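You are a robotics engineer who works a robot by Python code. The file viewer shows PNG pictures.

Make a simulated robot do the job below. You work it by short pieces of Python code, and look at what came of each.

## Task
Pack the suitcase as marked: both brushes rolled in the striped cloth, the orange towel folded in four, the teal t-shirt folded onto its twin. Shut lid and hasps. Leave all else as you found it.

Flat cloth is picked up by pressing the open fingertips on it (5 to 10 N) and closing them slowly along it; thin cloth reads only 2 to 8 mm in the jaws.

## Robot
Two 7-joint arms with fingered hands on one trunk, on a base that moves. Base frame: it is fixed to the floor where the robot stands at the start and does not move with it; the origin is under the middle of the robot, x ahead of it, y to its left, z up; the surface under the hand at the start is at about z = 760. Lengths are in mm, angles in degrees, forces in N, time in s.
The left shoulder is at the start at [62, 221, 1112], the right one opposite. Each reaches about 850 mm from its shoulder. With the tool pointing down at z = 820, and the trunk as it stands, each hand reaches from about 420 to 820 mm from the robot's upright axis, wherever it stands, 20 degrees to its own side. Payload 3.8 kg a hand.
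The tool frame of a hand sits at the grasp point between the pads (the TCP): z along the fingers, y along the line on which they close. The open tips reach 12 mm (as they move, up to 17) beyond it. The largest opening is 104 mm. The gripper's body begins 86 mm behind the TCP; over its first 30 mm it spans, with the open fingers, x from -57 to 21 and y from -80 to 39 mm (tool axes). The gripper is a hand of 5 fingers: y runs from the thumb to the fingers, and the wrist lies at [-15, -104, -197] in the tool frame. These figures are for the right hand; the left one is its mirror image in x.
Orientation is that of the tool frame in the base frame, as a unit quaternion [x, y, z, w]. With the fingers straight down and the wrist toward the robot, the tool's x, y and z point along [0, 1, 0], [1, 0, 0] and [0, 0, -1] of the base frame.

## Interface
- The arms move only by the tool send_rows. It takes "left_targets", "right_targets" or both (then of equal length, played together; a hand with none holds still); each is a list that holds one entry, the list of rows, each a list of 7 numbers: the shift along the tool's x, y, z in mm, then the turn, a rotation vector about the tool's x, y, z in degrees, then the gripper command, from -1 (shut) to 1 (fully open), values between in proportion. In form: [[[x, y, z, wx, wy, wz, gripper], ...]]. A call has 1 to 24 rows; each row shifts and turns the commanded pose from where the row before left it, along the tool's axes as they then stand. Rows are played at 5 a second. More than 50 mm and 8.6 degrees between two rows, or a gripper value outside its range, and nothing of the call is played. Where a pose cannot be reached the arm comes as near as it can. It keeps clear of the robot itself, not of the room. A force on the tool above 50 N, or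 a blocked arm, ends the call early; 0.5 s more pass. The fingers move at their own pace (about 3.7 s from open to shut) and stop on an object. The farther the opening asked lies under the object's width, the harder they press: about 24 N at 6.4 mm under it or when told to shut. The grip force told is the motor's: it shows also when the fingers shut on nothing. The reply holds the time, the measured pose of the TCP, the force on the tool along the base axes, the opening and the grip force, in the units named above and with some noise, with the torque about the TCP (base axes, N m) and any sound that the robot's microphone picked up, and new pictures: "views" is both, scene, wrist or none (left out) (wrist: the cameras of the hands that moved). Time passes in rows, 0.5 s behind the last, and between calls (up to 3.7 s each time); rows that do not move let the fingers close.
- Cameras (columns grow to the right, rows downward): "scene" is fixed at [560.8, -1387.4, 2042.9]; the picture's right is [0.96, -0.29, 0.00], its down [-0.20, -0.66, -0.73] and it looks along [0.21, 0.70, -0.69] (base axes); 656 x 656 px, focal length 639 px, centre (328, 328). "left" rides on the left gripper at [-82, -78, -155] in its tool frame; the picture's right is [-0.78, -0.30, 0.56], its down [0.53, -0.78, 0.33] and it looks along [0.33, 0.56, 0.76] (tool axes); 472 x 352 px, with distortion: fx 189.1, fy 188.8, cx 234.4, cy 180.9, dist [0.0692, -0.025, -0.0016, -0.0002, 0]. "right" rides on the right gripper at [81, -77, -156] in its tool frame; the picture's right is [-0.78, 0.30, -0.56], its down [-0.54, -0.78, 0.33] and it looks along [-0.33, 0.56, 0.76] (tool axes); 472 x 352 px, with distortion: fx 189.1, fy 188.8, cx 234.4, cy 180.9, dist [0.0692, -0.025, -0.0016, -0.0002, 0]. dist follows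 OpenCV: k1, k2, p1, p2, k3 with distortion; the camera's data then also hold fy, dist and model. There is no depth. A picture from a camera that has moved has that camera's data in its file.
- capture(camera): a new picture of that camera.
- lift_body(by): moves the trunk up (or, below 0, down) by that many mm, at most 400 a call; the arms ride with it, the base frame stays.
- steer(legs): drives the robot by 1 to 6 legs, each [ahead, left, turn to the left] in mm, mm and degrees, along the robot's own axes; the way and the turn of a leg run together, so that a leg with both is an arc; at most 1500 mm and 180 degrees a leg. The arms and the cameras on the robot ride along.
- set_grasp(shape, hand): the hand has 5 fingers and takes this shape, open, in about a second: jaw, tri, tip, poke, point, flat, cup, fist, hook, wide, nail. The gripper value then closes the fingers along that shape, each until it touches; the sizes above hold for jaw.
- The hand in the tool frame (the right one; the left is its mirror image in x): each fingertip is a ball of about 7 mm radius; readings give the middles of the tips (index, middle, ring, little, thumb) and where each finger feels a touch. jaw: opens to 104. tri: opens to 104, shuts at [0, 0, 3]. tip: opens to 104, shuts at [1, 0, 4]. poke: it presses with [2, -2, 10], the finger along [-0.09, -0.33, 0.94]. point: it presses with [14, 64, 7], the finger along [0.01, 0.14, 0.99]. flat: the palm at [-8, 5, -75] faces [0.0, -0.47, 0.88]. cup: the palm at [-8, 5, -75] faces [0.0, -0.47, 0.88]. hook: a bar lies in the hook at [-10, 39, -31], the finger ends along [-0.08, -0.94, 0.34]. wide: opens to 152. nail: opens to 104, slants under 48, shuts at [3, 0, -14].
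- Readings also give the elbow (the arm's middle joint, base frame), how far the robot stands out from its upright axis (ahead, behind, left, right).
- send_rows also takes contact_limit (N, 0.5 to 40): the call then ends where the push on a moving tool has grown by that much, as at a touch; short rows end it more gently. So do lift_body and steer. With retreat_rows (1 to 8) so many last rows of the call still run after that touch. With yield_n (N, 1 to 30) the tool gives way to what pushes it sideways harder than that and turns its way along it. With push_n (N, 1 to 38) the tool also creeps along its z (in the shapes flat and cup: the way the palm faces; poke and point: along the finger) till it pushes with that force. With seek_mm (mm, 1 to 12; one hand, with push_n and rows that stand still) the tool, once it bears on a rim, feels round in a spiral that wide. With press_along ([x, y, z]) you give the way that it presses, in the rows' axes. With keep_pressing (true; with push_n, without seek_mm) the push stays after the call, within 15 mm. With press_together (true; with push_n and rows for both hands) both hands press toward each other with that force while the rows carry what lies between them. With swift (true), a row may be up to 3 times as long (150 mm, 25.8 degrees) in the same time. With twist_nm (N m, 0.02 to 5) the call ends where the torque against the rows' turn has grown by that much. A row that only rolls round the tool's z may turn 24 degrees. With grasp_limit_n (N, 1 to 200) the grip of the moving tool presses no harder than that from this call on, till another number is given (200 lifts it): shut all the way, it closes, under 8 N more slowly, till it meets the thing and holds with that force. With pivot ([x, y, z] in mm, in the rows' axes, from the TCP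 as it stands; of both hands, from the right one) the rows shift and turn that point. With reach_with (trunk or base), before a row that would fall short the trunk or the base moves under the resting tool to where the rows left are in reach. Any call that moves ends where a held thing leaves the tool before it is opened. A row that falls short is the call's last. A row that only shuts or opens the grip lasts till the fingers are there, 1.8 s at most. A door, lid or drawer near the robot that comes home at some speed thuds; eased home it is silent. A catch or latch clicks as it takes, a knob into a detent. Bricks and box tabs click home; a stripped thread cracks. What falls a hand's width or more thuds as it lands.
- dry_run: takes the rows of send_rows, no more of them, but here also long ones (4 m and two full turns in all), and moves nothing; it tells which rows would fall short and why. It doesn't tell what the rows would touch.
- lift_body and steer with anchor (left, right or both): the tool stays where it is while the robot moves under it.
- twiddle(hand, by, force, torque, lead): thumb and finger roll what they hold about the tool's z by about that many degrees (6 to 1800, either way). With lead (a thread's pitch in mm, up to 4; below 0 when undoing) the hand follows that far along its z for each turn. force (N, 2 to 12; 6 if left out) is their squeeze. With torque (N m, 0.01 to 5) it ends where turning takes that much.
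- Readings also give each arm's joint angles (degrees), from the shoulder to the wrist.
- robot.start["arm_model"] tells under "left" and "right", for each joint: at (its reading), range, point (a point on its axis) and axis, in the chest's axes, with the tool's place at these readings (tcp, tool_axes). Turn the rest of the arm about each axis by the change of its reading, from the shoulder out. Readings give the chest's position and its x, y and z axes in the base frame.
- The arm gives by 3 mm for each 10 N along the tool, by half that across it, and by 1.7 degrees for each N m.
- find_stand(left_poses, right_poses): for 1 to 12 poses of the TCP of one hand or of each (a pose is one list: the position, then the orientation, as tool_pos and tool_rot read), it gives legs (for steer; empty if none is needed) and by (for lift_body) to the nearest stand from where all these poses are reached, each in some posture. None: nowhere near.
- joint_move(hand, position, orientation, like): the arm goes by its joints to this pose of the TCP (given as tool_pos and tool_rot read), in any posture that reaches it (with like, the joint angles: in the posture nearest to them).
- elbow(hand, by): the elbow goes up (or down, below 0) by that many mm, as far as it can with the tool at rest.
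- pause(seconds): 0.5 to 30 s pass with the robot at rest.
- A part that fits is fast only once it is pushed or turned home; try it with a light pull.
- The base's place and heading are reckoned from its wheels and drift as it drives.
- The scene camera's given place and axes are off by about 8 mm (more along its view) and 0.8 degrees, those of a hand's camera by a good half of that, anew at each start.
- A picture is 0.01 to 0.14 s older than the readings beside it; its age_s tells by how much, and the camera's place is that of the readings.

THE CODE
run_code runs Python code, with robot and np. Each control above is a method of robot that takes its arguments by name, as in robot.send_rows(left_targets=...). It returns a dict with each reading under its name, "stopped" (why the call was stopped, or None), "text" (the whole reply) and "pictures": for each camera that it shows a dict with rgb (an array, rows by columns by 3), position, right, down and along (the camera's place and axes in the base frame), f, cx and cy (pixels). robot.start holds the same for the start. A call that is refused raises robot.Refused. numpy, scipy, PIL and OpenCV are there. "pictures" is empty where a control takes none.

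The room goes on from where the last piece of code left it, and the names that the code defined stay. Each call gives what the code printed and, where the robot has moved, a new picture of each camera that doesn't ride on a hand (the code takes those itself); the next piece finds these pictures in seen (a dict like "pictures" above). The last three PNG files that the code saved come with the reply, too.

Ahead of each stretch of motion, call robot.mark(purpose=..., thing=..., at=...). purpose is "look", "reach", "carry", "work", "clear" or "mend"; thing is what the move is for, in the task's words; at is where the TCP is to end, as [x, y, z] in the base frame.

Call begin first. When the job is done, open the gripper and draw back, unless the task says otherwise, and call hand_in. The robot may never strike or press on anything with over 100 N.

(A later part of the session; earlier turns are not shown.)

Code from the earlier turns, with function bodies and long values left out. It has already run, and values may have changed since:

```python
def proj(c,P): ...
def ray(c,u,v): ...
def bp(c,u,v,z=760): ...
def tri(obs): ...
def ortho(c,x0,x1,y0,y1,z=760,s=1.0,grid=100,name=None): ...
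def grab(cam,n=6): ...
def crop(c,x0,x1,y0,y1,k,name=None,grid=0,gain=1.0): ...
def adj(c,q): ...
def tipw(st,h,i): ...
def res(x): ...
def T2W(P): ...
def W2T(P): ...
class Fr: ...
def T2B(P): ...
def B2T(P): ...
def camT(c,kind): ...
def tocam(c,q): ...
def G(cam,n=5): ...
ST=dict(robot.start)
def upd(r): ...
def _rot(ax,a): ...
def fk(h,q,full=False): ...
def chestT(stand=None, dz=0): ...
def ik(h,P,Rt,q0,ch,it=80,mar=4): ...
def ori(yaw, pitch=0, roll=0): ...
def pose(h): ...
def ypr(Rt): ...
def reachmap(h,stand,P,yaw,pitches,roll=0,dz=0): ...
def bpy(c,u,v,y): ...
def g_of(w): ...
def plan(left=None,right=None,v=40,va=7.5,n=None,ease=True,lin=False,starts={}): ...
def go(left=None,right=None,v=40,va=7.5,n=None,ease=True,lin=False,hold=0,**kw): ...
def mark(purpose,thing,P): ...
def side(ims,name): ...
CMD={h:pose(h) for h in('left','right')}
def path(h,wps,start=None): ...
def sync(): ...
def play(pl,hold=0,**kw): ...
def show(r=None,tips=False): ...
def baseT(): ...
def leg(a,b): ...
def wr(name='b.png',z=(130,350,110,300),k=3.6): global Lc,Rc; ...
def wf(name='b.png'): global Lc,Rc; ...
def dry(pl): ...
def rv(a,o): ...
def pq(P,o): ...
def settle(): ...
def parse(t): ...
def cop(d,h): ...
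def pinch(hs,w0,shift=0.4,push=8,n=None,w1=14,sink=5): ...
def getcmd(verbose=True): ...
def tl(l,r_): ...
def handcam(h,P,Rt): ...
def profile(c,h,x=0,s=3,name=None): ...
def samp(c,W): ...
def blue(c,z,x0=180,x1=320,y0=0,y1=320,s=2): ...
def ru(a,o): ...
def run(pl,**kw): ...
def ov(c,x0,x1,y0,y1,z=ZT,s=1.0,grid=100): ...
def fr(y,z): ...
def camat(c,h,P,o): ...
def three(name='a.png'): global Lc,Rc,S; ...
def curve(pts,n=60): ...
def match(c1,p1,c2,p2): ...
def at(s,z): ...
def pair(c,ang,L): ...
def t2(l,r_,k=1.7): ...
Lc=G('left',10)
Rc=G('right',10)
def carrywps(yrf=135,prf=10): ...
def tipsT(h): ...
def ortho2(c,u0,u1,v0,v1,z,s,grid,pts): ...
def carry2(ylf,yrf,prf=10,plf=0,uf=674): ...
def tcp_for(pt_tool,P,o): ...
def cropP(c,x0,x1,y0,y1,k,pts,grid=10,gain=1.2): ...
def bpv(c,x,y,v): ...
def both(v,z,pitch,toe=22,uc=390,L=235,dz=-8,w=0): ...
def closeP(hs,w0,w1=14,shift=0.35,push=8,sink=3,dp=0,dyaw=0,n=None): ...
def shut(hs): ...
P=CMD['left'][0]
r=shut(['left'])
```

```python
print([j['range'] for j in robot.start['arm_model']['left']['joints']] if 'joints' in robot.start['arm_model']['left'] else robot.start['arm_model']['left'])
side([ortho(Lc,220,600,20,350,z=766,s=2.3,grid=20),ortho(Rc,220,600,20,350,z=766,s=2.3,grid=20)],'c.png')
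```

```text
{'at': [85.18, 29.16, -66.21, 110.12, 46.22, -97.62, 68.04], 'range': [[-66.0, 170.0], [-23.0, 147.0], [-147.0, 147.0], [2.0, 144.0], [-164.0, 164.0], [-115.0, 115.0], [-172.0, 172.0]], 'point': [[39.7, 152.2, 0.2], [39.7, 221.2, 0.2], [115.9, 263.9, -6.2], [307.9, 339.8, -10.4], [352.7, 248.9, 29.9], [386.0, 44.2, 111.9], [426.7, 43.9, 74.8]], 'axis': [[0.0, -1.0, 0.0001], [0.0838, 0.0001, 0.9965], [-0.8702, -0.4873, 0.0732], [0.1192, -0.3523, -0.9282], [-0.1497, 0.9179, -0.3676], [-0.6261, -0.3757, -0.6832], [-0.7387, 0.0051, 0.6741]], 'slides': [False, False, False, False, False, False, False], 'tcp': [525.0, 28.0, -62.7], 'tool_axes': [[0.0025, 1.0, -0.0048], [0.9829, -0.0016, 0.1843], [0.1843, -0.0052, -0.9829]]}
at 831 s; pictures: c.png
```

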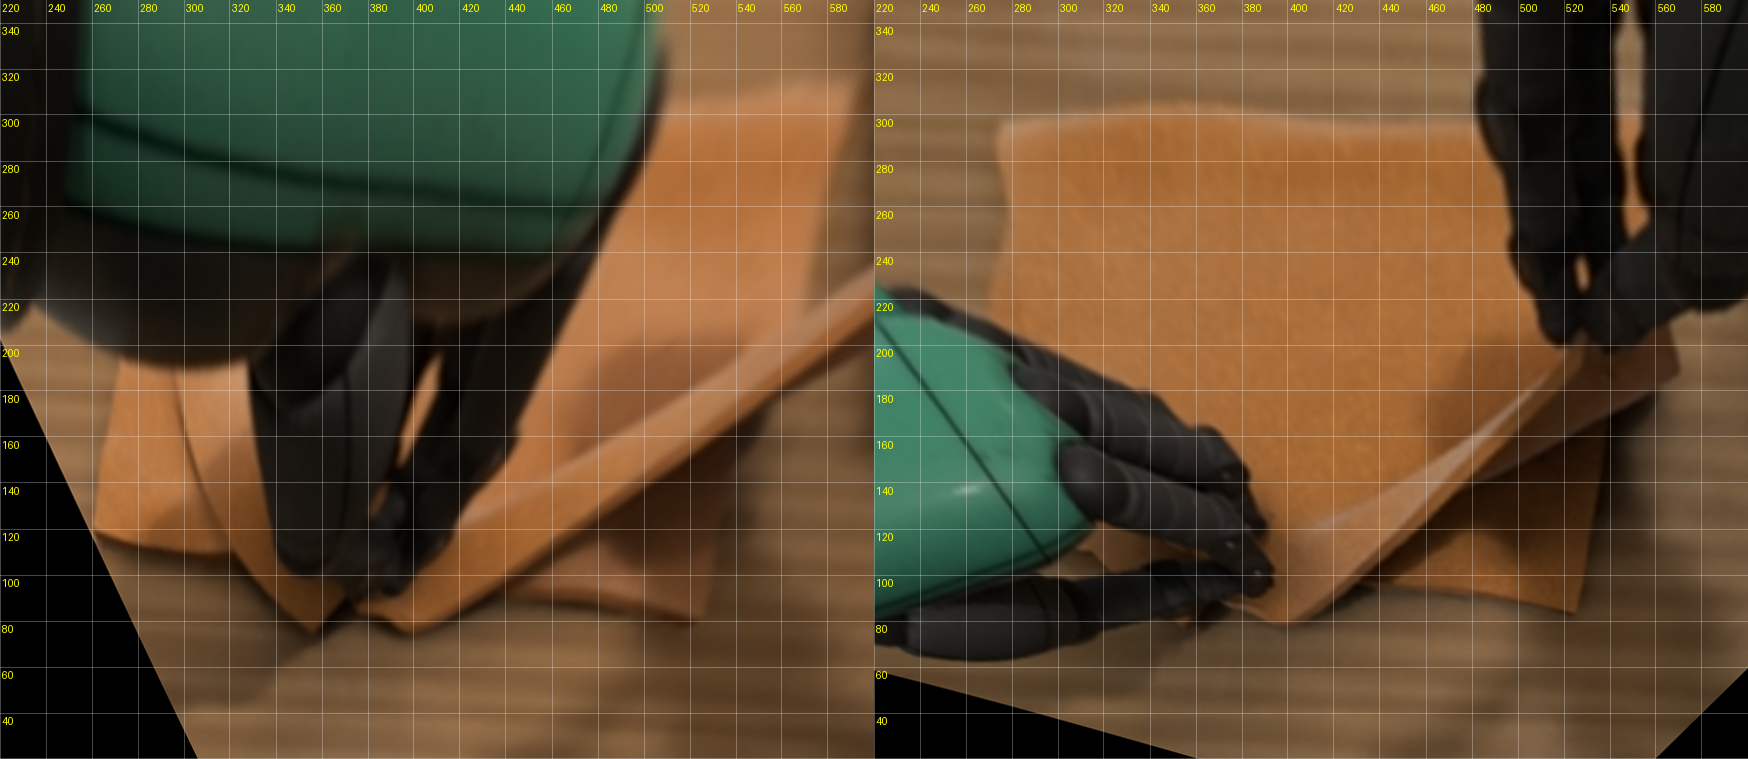

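```python
P=CMD['left'][0]
r=run(plan(left=[(P+[0,2,12],None,0),(P+[-4,14,40],(42,8,0),0)],n=6),hold=1);show(r,tips=True)
wf('b.png')
```

```text
L [375.4  99.2 796.5] ypr [38.8  9.7 -0.2] w 0.0 gf 0.0 F [-0.6 -0.6  0.3] q [106, 60, -88, 140, 59, -52, 41]
   tips [[-5.7, 8.3, 3.8], [11.3, 8.5, 3.8], [27.6, 3.3, 0.5], [43.2, 3.9, -12.3], [1.0, -4.0, 1.9]]
R [517.7 141.5 845.3] ypr [124.9   4.9   0. ] w 0.9 gf 23.6 F [-0.4 -0.7 -0.2] q [111, 68, -80, 134, 75, -61, 33]
   tips [[6.6, 6.1, 4.1], [-12.3, 10.1, 4.0], [-28.2, 2.0, 1.1], [-42.6, 4.5, -11.4], [-2.9, -1.1, -0.7]]
t 832.4 stopped stopped in row 4 (left hand): the held thing left the tool; the commanded pose is now the measured one {}
at 832 s; pictures: scene, b.png
```

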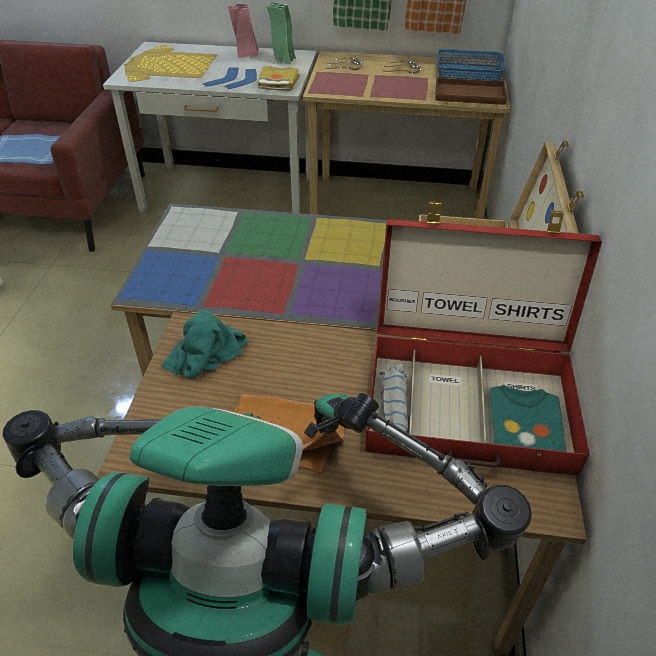

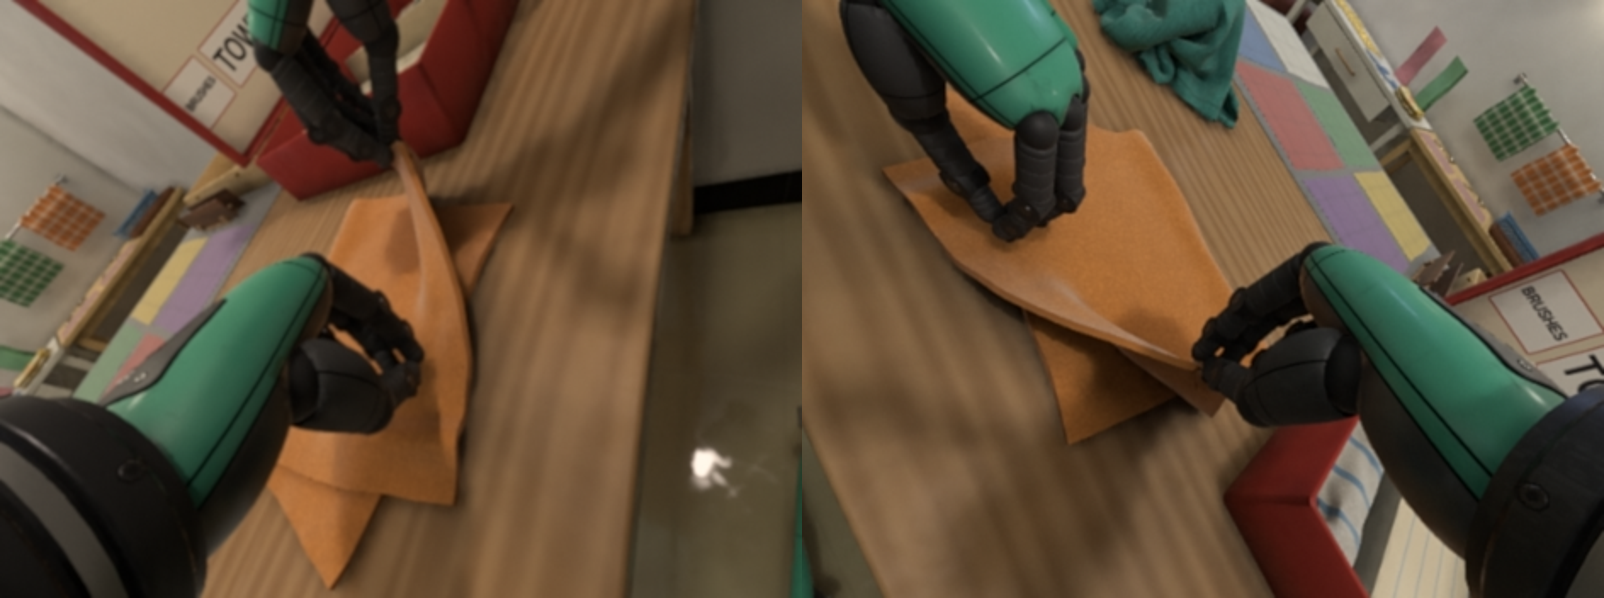

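```python
side([crop(Lc,210,320,190,310,7,grid=10,gain=1.5),crop(Rc,35,155,80,200,7,grid=10,gain=1.5)],'c.png')
side([ortho(Lc,290,480,30,170,z=766,s=4.5,grid=10),ortho(Rc,290,480,30,170,z=766,s=4.5,grid=10)],'a.png')
print(Lc['position'],Rc['position'])
```

```text
[348.5 -26.5 938.8] [504.1  19.8 990.1]
at 832 s; pictures: c.png, a.png
```

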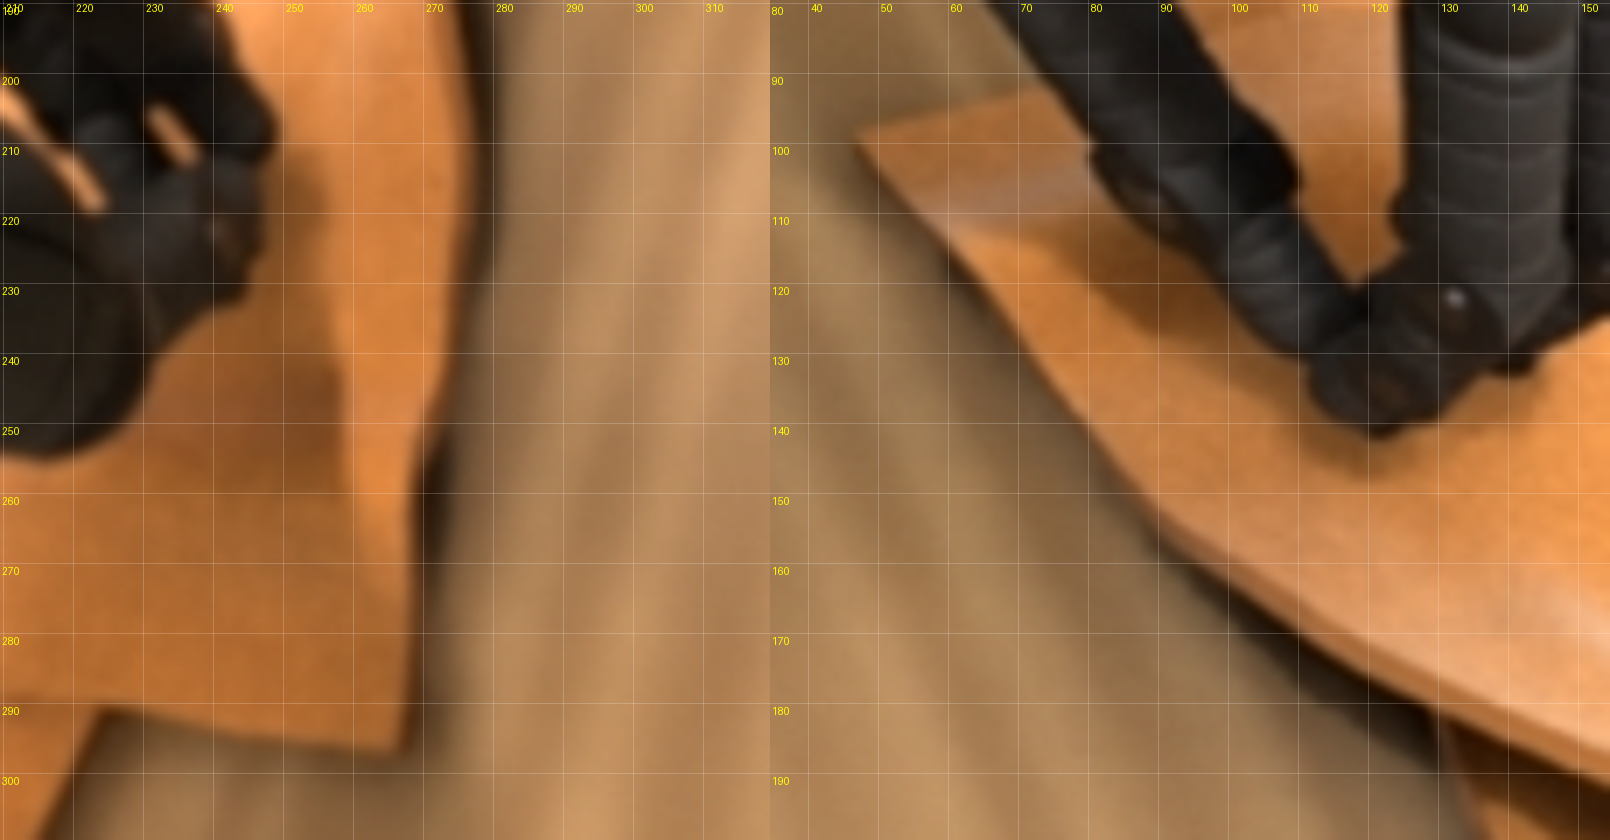

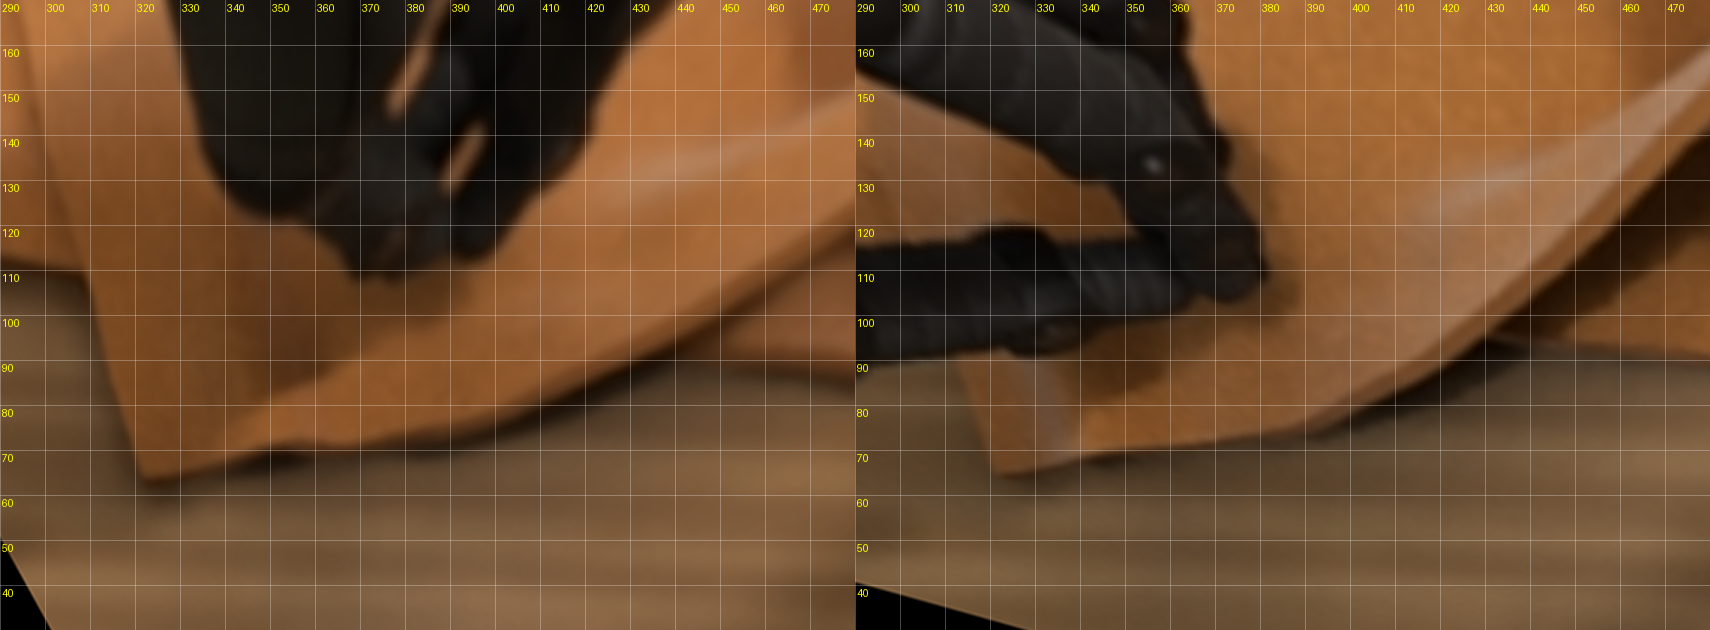

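```python
o=(54,3.5,0);thumbL=(0,-25,3)
Pt=tcp_for(thumbL,(342,61,776),o);print(Pt)
pl=plan(left=[(Pt+[2,-2,17],(50,4,0),36),(Pt,o,36)],n=8)
print(dry(pl))
r=run(pl,hold=1)
r=go(left=[(None,None,36)],n=4,push_n=4);show(r,tips=True);print(cop(ST,'left'))
wf('b.png')
side([ortho2(Lc,290,440,30,170,766,5.5,10,tipsT('left')),crop(Rc,30,150,80,200,6.4,gain=1.5)],'c.png')
```

```text
[356.6  81.  780.5]
left hand would fall short: row 5 (row 5: joint 4 at its end (1 is at the shoulder); short by 5.0 mm and 2.0 degrees; the last pose is in reach with the trunk moved by 50.0 mm; with reach_with the robot looks for a place from which the rows are in reach)
NOT RUN: left hand would fall short: row 5 (row 5: joint 4 at its end (1 is at the shoulder); short by 5.0 mm and 2.0 degrees; the last pose is in reach with the trunk moved by 50.0 mm; with reach_with the robot looks for a place from which the rows are in reach)
Traceback (most recent call last):
  File "code252", line 5, in <module>
    r=run(pl,hold=1)
  File "code61", line 4, in run
    if 'short' in t or 'would' in t: print('NOT RUN:',t);raise RuntimeError('reach')
                                                         ^^^^^^^^^^^^^^^^^^^^^^^^^^^
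RuntimeError: reach
at 832 s; pictures: scene
```

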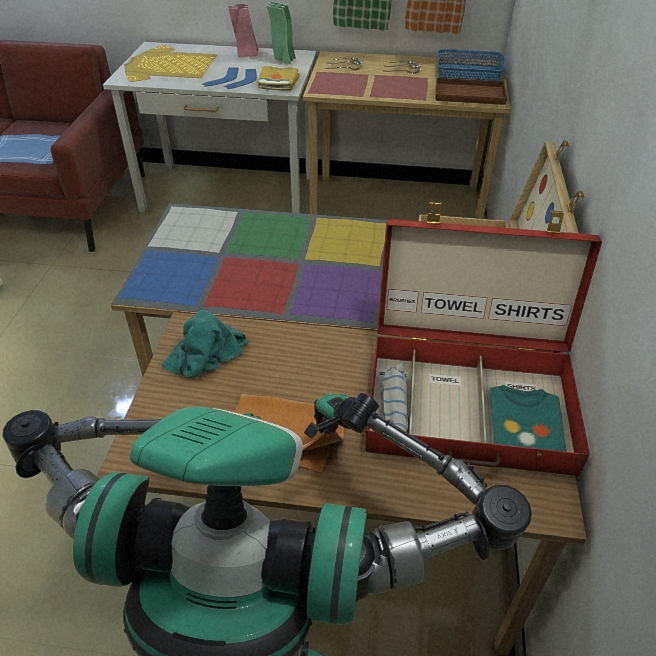

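```python
r=upd(robot.lift_body(by=100,anchor='both'));show(r);print(B2T(ST['chest_pos']) if 'chest_pos' in ST else [k for k in ST if 'chest' in k]);getcmd()
pl=plan(left=[(Pt+[2,-2,17],(56,4,0),36),(tcp_for(thumbL,(343,60,776),(60,3.5,0)),(60,3.5,0),36)],n=8)
print(dry(pl))
r=run(pl,hold=1)
r=go(left=[(None,None,36)],n=4,push_n=4);show(r,tips=True);print(cop(ST,'left'))
wf('b.png')
side([ortho2(Lc,290,440,30,170,766,5.5,10,tipsT('left')),crop(Rc,30,150,80,200,6.4,gain=1.5)],'c.png')
```

```text
L [375.8  99.5 795.8] ypr [38.9  9.7 -0.2] w 0.0 gf 3.0 F [-0.6 -0.5  0.6] q [87, 54, -100, 126, 41, -38, 42]
R [518.  141.6 844.1] ypr [125.    5.    0.3] w 0.9 gf 23.4 F [-0.5 -0.9 -0.2] q [93, 63, -95, 123, 59, -45, 34]
t 834.6 stopped None {}
['chest position', 'chest axes']
left cmd [375.4  99.2 796.8] [38.9  9.7 -0.2] tracked [375.4  99.2 796.5] meas [375.8  99.5 795.8]
right cmd [517.7 141.4 845.4] [124.9   4.9  -0. ] tracked [518. 142. 844.] meas [518.  141.6 844.1]
every row is in reach
L [355.7  81.4 779.4] ypr [59.9  3.6 -0.1] w 36.0 gf 0.0 F [-0.6 -0.6  2.7] q [80, 52, -96, 131, 28, -61, 66]
   tips [[-5.7, 24.4, 3.5], [10.3, 24.4, 3.6], [27.7, 25.7, 0.1], [43.1, 27.9, -11.5], [0.3, -26.7, 3.1]]
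R [518.1 141.6 845.6] ypr [125.    4.8  -0.1] w 0.9 gf 24.3 F [-0.6 -0.7 -0.5] q [94, 62, -94, 123, 59, -46, 34]
   tips [[6.6, 6.1, 4.1], [-12.3, 10.1, 4.0], [-28.2, 2.0, 1.1], [-42.6, 4.5, -11.4], [-2.9, -1.1, -0.7]]
t 837.8 stopped None {'left_mean force': [-0.37, -0.41, 2.02], 'right_mean force': [-0.82, -0.38, -0.5]}
(array([ 0.2, -0.7, -2.7]), array([-4.3, 31.8]))
at 838 s; pictures: scene, b.png, c.png
```

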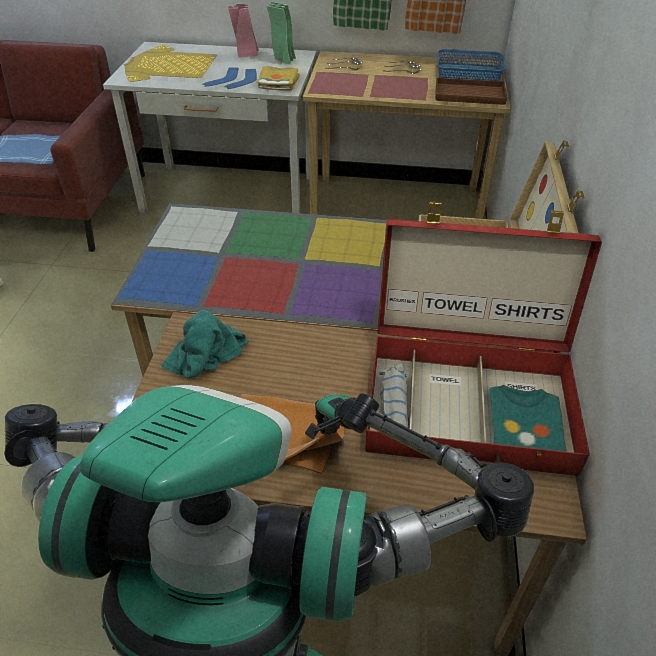

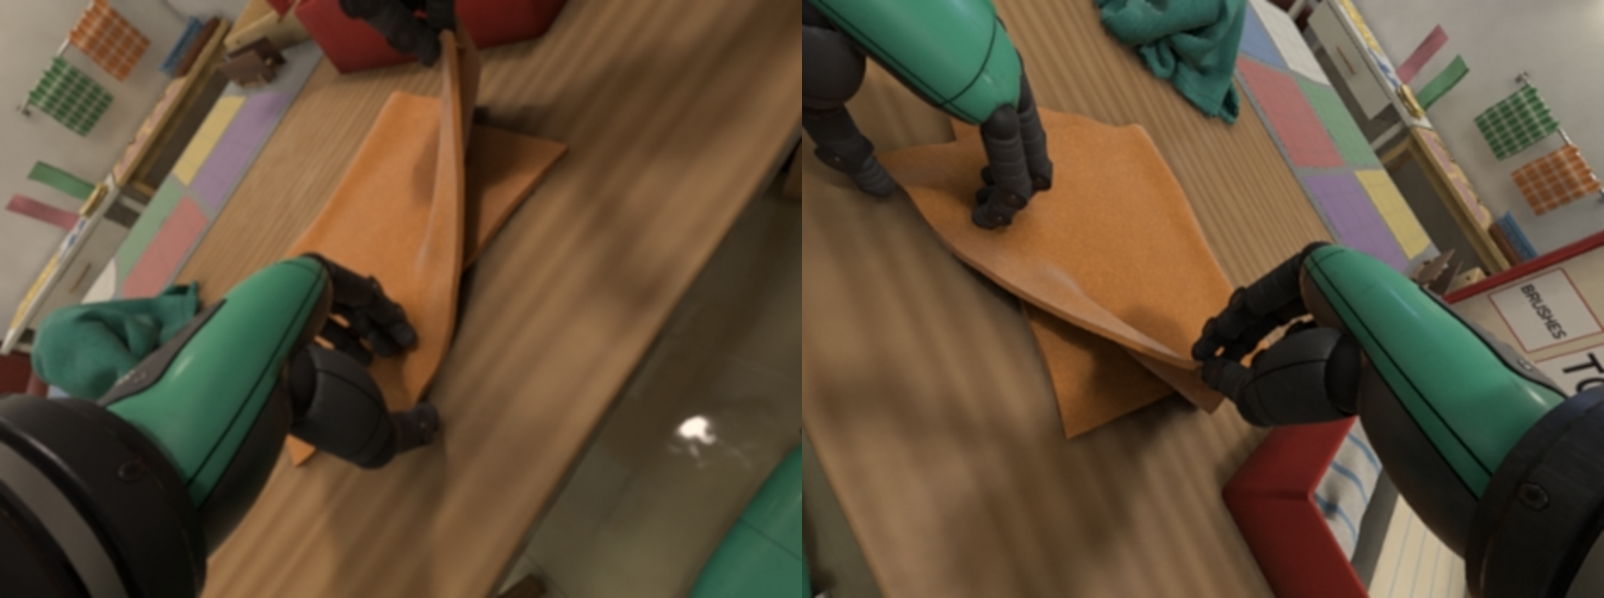

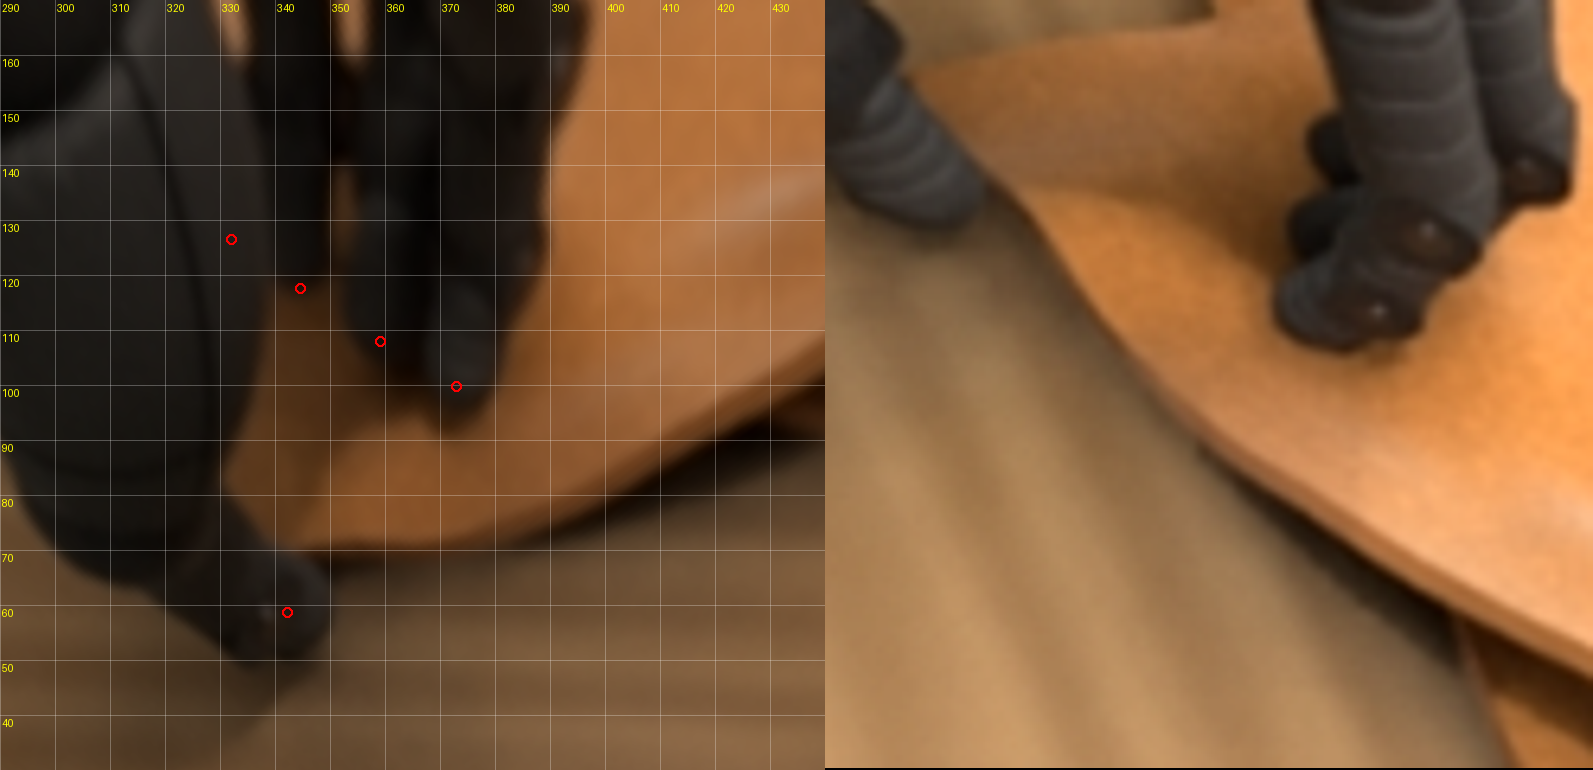

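```python
P=pose('left')[0];print(P)
r=go(left=[(P+[0,0,-1.3],(60,5.5,0),35),(P+[0,0,-1.8],(60,6.5,0),20)],n=6,ease=False,hold=1);show(r,tips=True);print(cop(ST,'left'))
wf('b.png')
side([crop(Lc,200,290,180,270,8.5,gain=1.6),crop(Rc,30,150,80,200,6.4,gain=1.5)],'c.png')
```

```text
[355.7  81.4 779.4]
L [355.8  81.6 777. ] ypr [59.8  6.2  0.1] w 15.2 gf 7.5 F [0.  0.  2.2] q [78, 53, -96, 132, 24, -60, 68]
   tips [[-6.2, 12.7, 2.7], [10.3, 12.5, 2.2], [27.0, 14.5, 1.3], [42.4, 13.1, -11.7], [-2.7, -1.4, -2.2]]
R [518.1 141.7 845.6] ypr [125.    4.8  -0.1] w 0.9 gf 24.0 F [-0.7 -0.6 -0.3] q [94, 62, -94, 123, 59, -46, 34]
   tips [[6.6, 6.1, 4.1], [-12.3, 10.1, 4.0], [-28.2, 2.0, 1.1], [-42.6, 4.5, -11.4], [-2.9, -1.1, -0.7]]
t 839.7 stopped None {}
(array([ 0. ,  0.2, -2.2]), array([ 2.3, 24.3]))
at 840 s; pictures: scene, b.png, c.png
```

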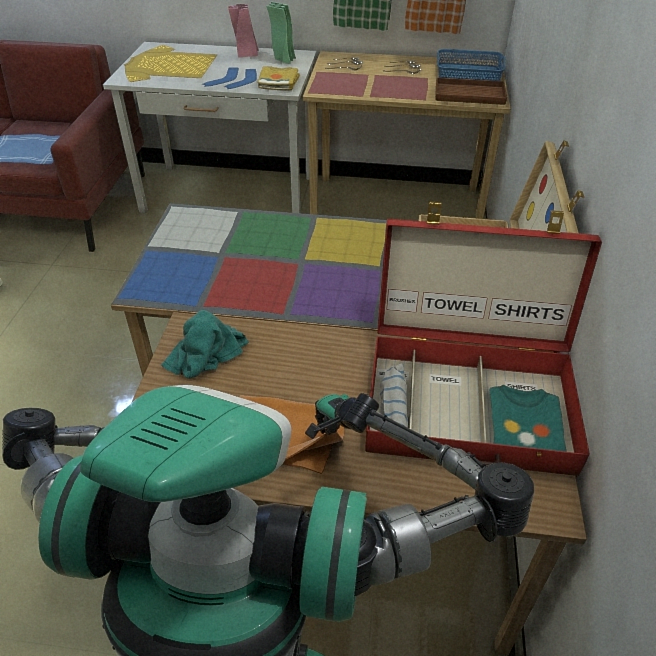

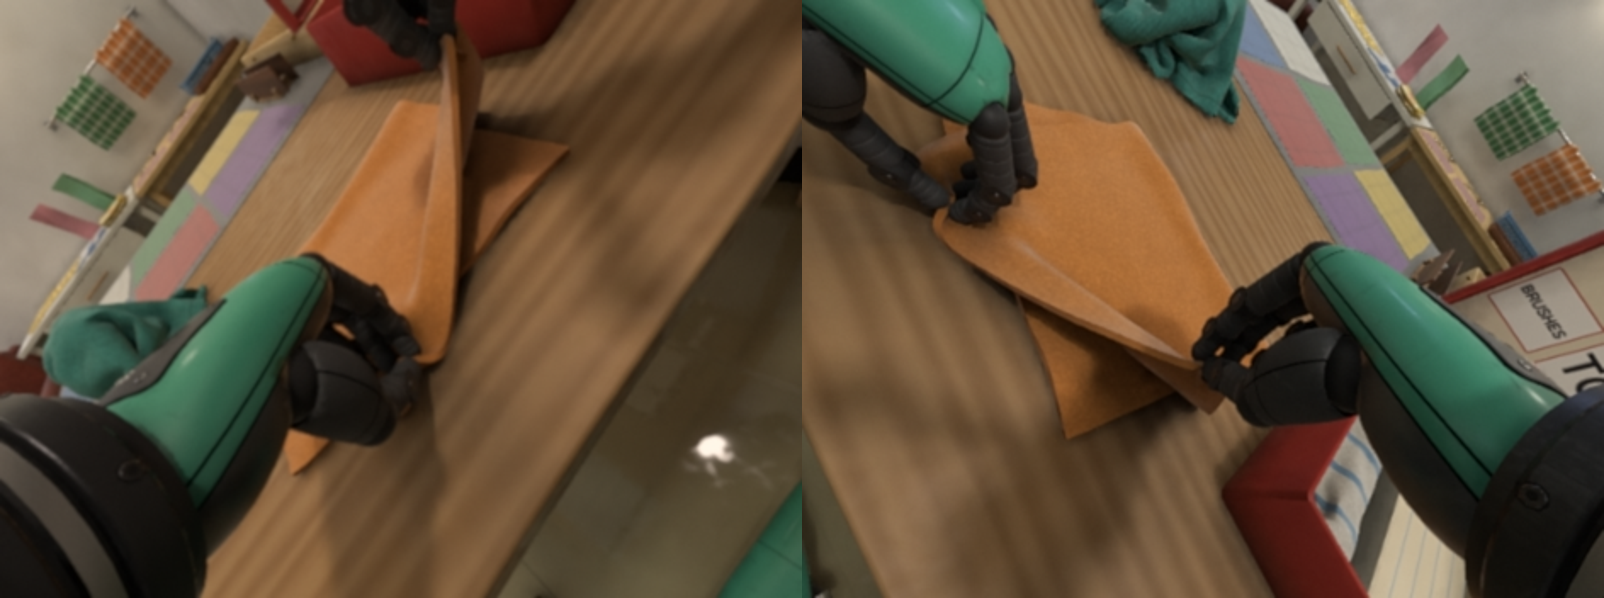

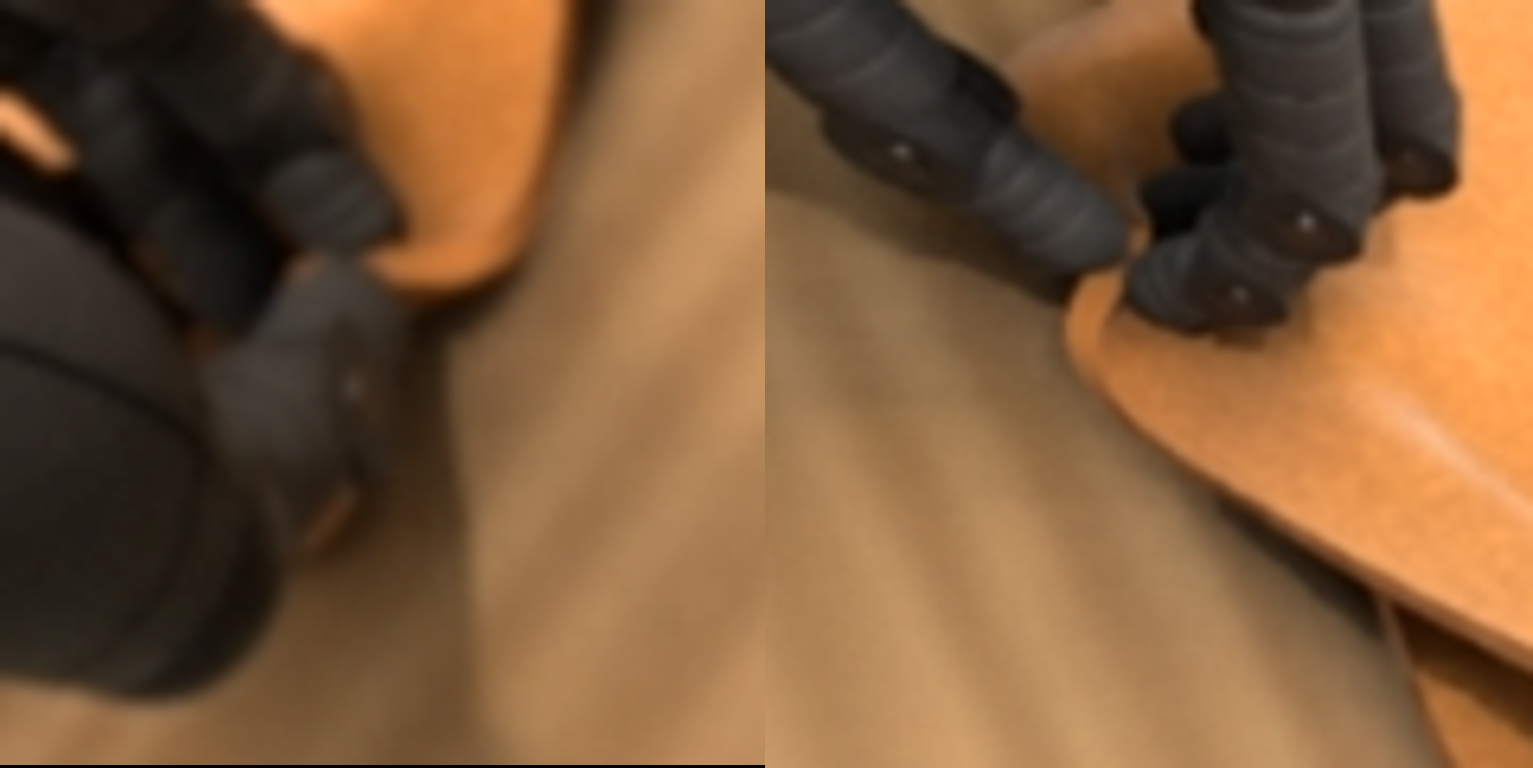

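```python
r=go(left=[(None,None,0)],n=1,hold=2);show(r,tips=True)
P=CMD['left'][0]
r=run(plan(left=[(P+[0,2,10],None,0),(P+[-3,14,34],(60,6,0),0)],n=6),hold=1);show(r,tips=True)
wf('b.png')
side([crop(Lc,200,290,180,270,8.5,gain=1.6),crop(Rc,30,150,50,170,6.4,gain=1.5)],'c.png')
```

```text
L [355.9  81.6 777.3] ypr [59.8  6.3  0.1] w 5.9 gf 23.9 F [-0.3 -0.8  2.9] q [78, 53, -96, 132, 24, -60, 68]
   tips [[-6.2, 10.6, 3.8], [11.0, 9.0, 2.4], [28.4, 6.2, 0.3], [41.3, 8.0, -12.6], [-2.3, -0.9, -0.4]]
R [518.  141.7 845.6] ypr [125.    4.8  -0.1] w 0.9 gf 24.4 F [-0.9 -0.7 -0.5] q [94, 62, -94, 123, 59, -46, 34]
   tips [[6.6, 6.1, 4.1], [-12.3, 10.1, 4.0], [-28.2, 2.0, 1.1], [-42.6, 4.5, -11.4], [-2.9, -1.1, -0.7]]
t 840.8 stopped None {'left_mean force': [0.24, 0.11, 2.25], 'right_mean force': [-1.01, -0.35, -0.55]}
L [352.4  95.9 810.5] ypr [59.8  6.2 -0. ] w 4.3 gf 24.6 F [-0.3 -0.5  0.4] q [82, 54, -93, 132, 31, -60, 64]
   tips [[-6.2, 10.6, 3.8], [11.0, 9.0, 2.4], [28.1, 4.0, 0.1], [43.0, 6.1, -12.1], [-1.7, 0.5, -1.7]]
R [518.1 141.8 845.6] ypr [125.    4.8  -0.1] w 0.9 gf 24.0 F [-0.6 -0.7 -0.5] q [94, 62, -94, 123, 59, -46, 34]
   tips [[6.6, 6.1, 4.1], [-12.3, 10.1, 4.0], [-28.2, 2.0, 1.1], [-42.6, 4.5, -11.4], [-2.9, -1.1, -0.7]]
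t 843.0 stopped None {}
at 843 s; pictures: scene, b.png, c.png
```

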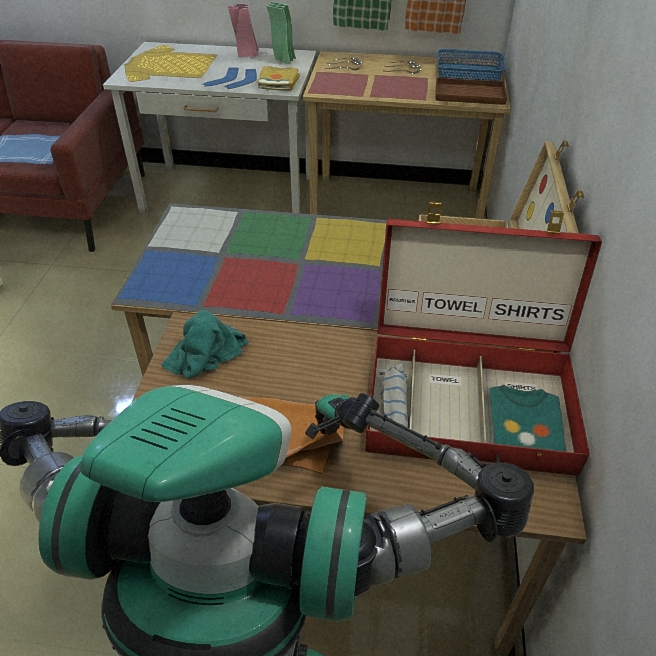

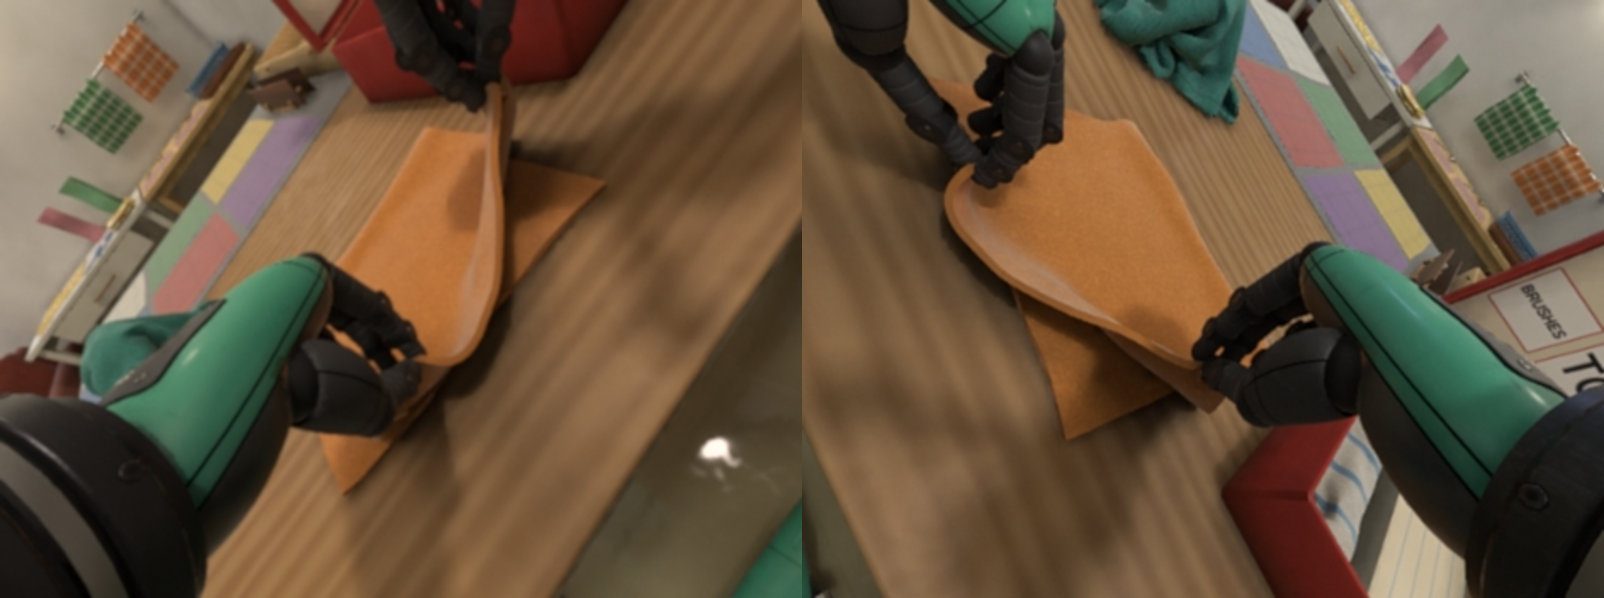

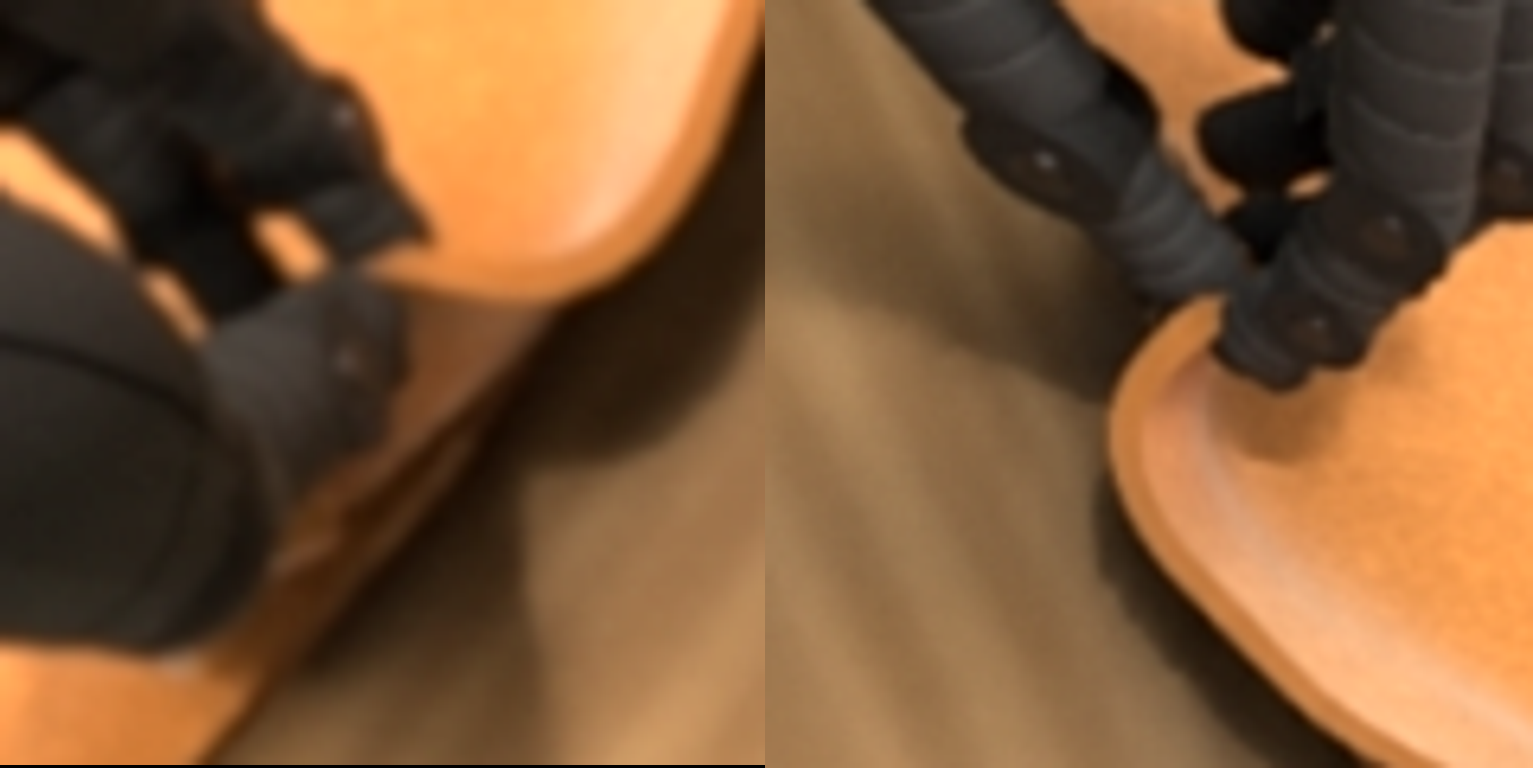

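```python
mark('mend','orange towel (lay the first fold again)',(532,375,962))
def bo(v,z,pitch,toe,uc=422,L=218,dz=0,dv=0):
    return ((uc-L/2,v,z),(90-toe,pitch),0),((uc+L/2,v+dv,z+dz),(90+toe,pitch),0)
ws=[(((335,130,850),(60,5),0),((526,150,862),(122,5),0)),bo(215,945,4,28,L=212),bo(300,995,3,26),bo(352,1000,2,25),bo(378,962,2,25)]
pl=plan([w[0] for w in ws],[w[1] for w in ws],v=21)
r=run(pl,hold=1);show(r)
wf('b.png');S=G('scene')
side([ortho(S,220,620,40,420,z=766,s=1.5,grid=50),ortho(Lc,220,620,40,420,z=766,s=1.5,grid=50),ortho(Rc,220,620,40,420,z=766,s=1.5,grid=50)],'c.png')
```

```text
!! off by left [ 3.7 -0.3  1. ]
!! off by right [-3.6 -0.8  1.8]
L [316.7 377.7 963. ] ypr [64.6  2.2 -0.5] w 0.6 gf 23.9 F [ 6.6 -0.5  0.5] q [101, 26, -80, 61, 77, -60, 14]
R [527.4 377.2 963.8] ypr [115.3   2.1   0.3] w 0.6 gf 24.3 F [-7.3 -0.7 -0.4] q [103, 25, -83, 56, 85, -58, 4]
t 847.7 stopped None {}
at 850 s; pictures: scene, b.png, c.png
```

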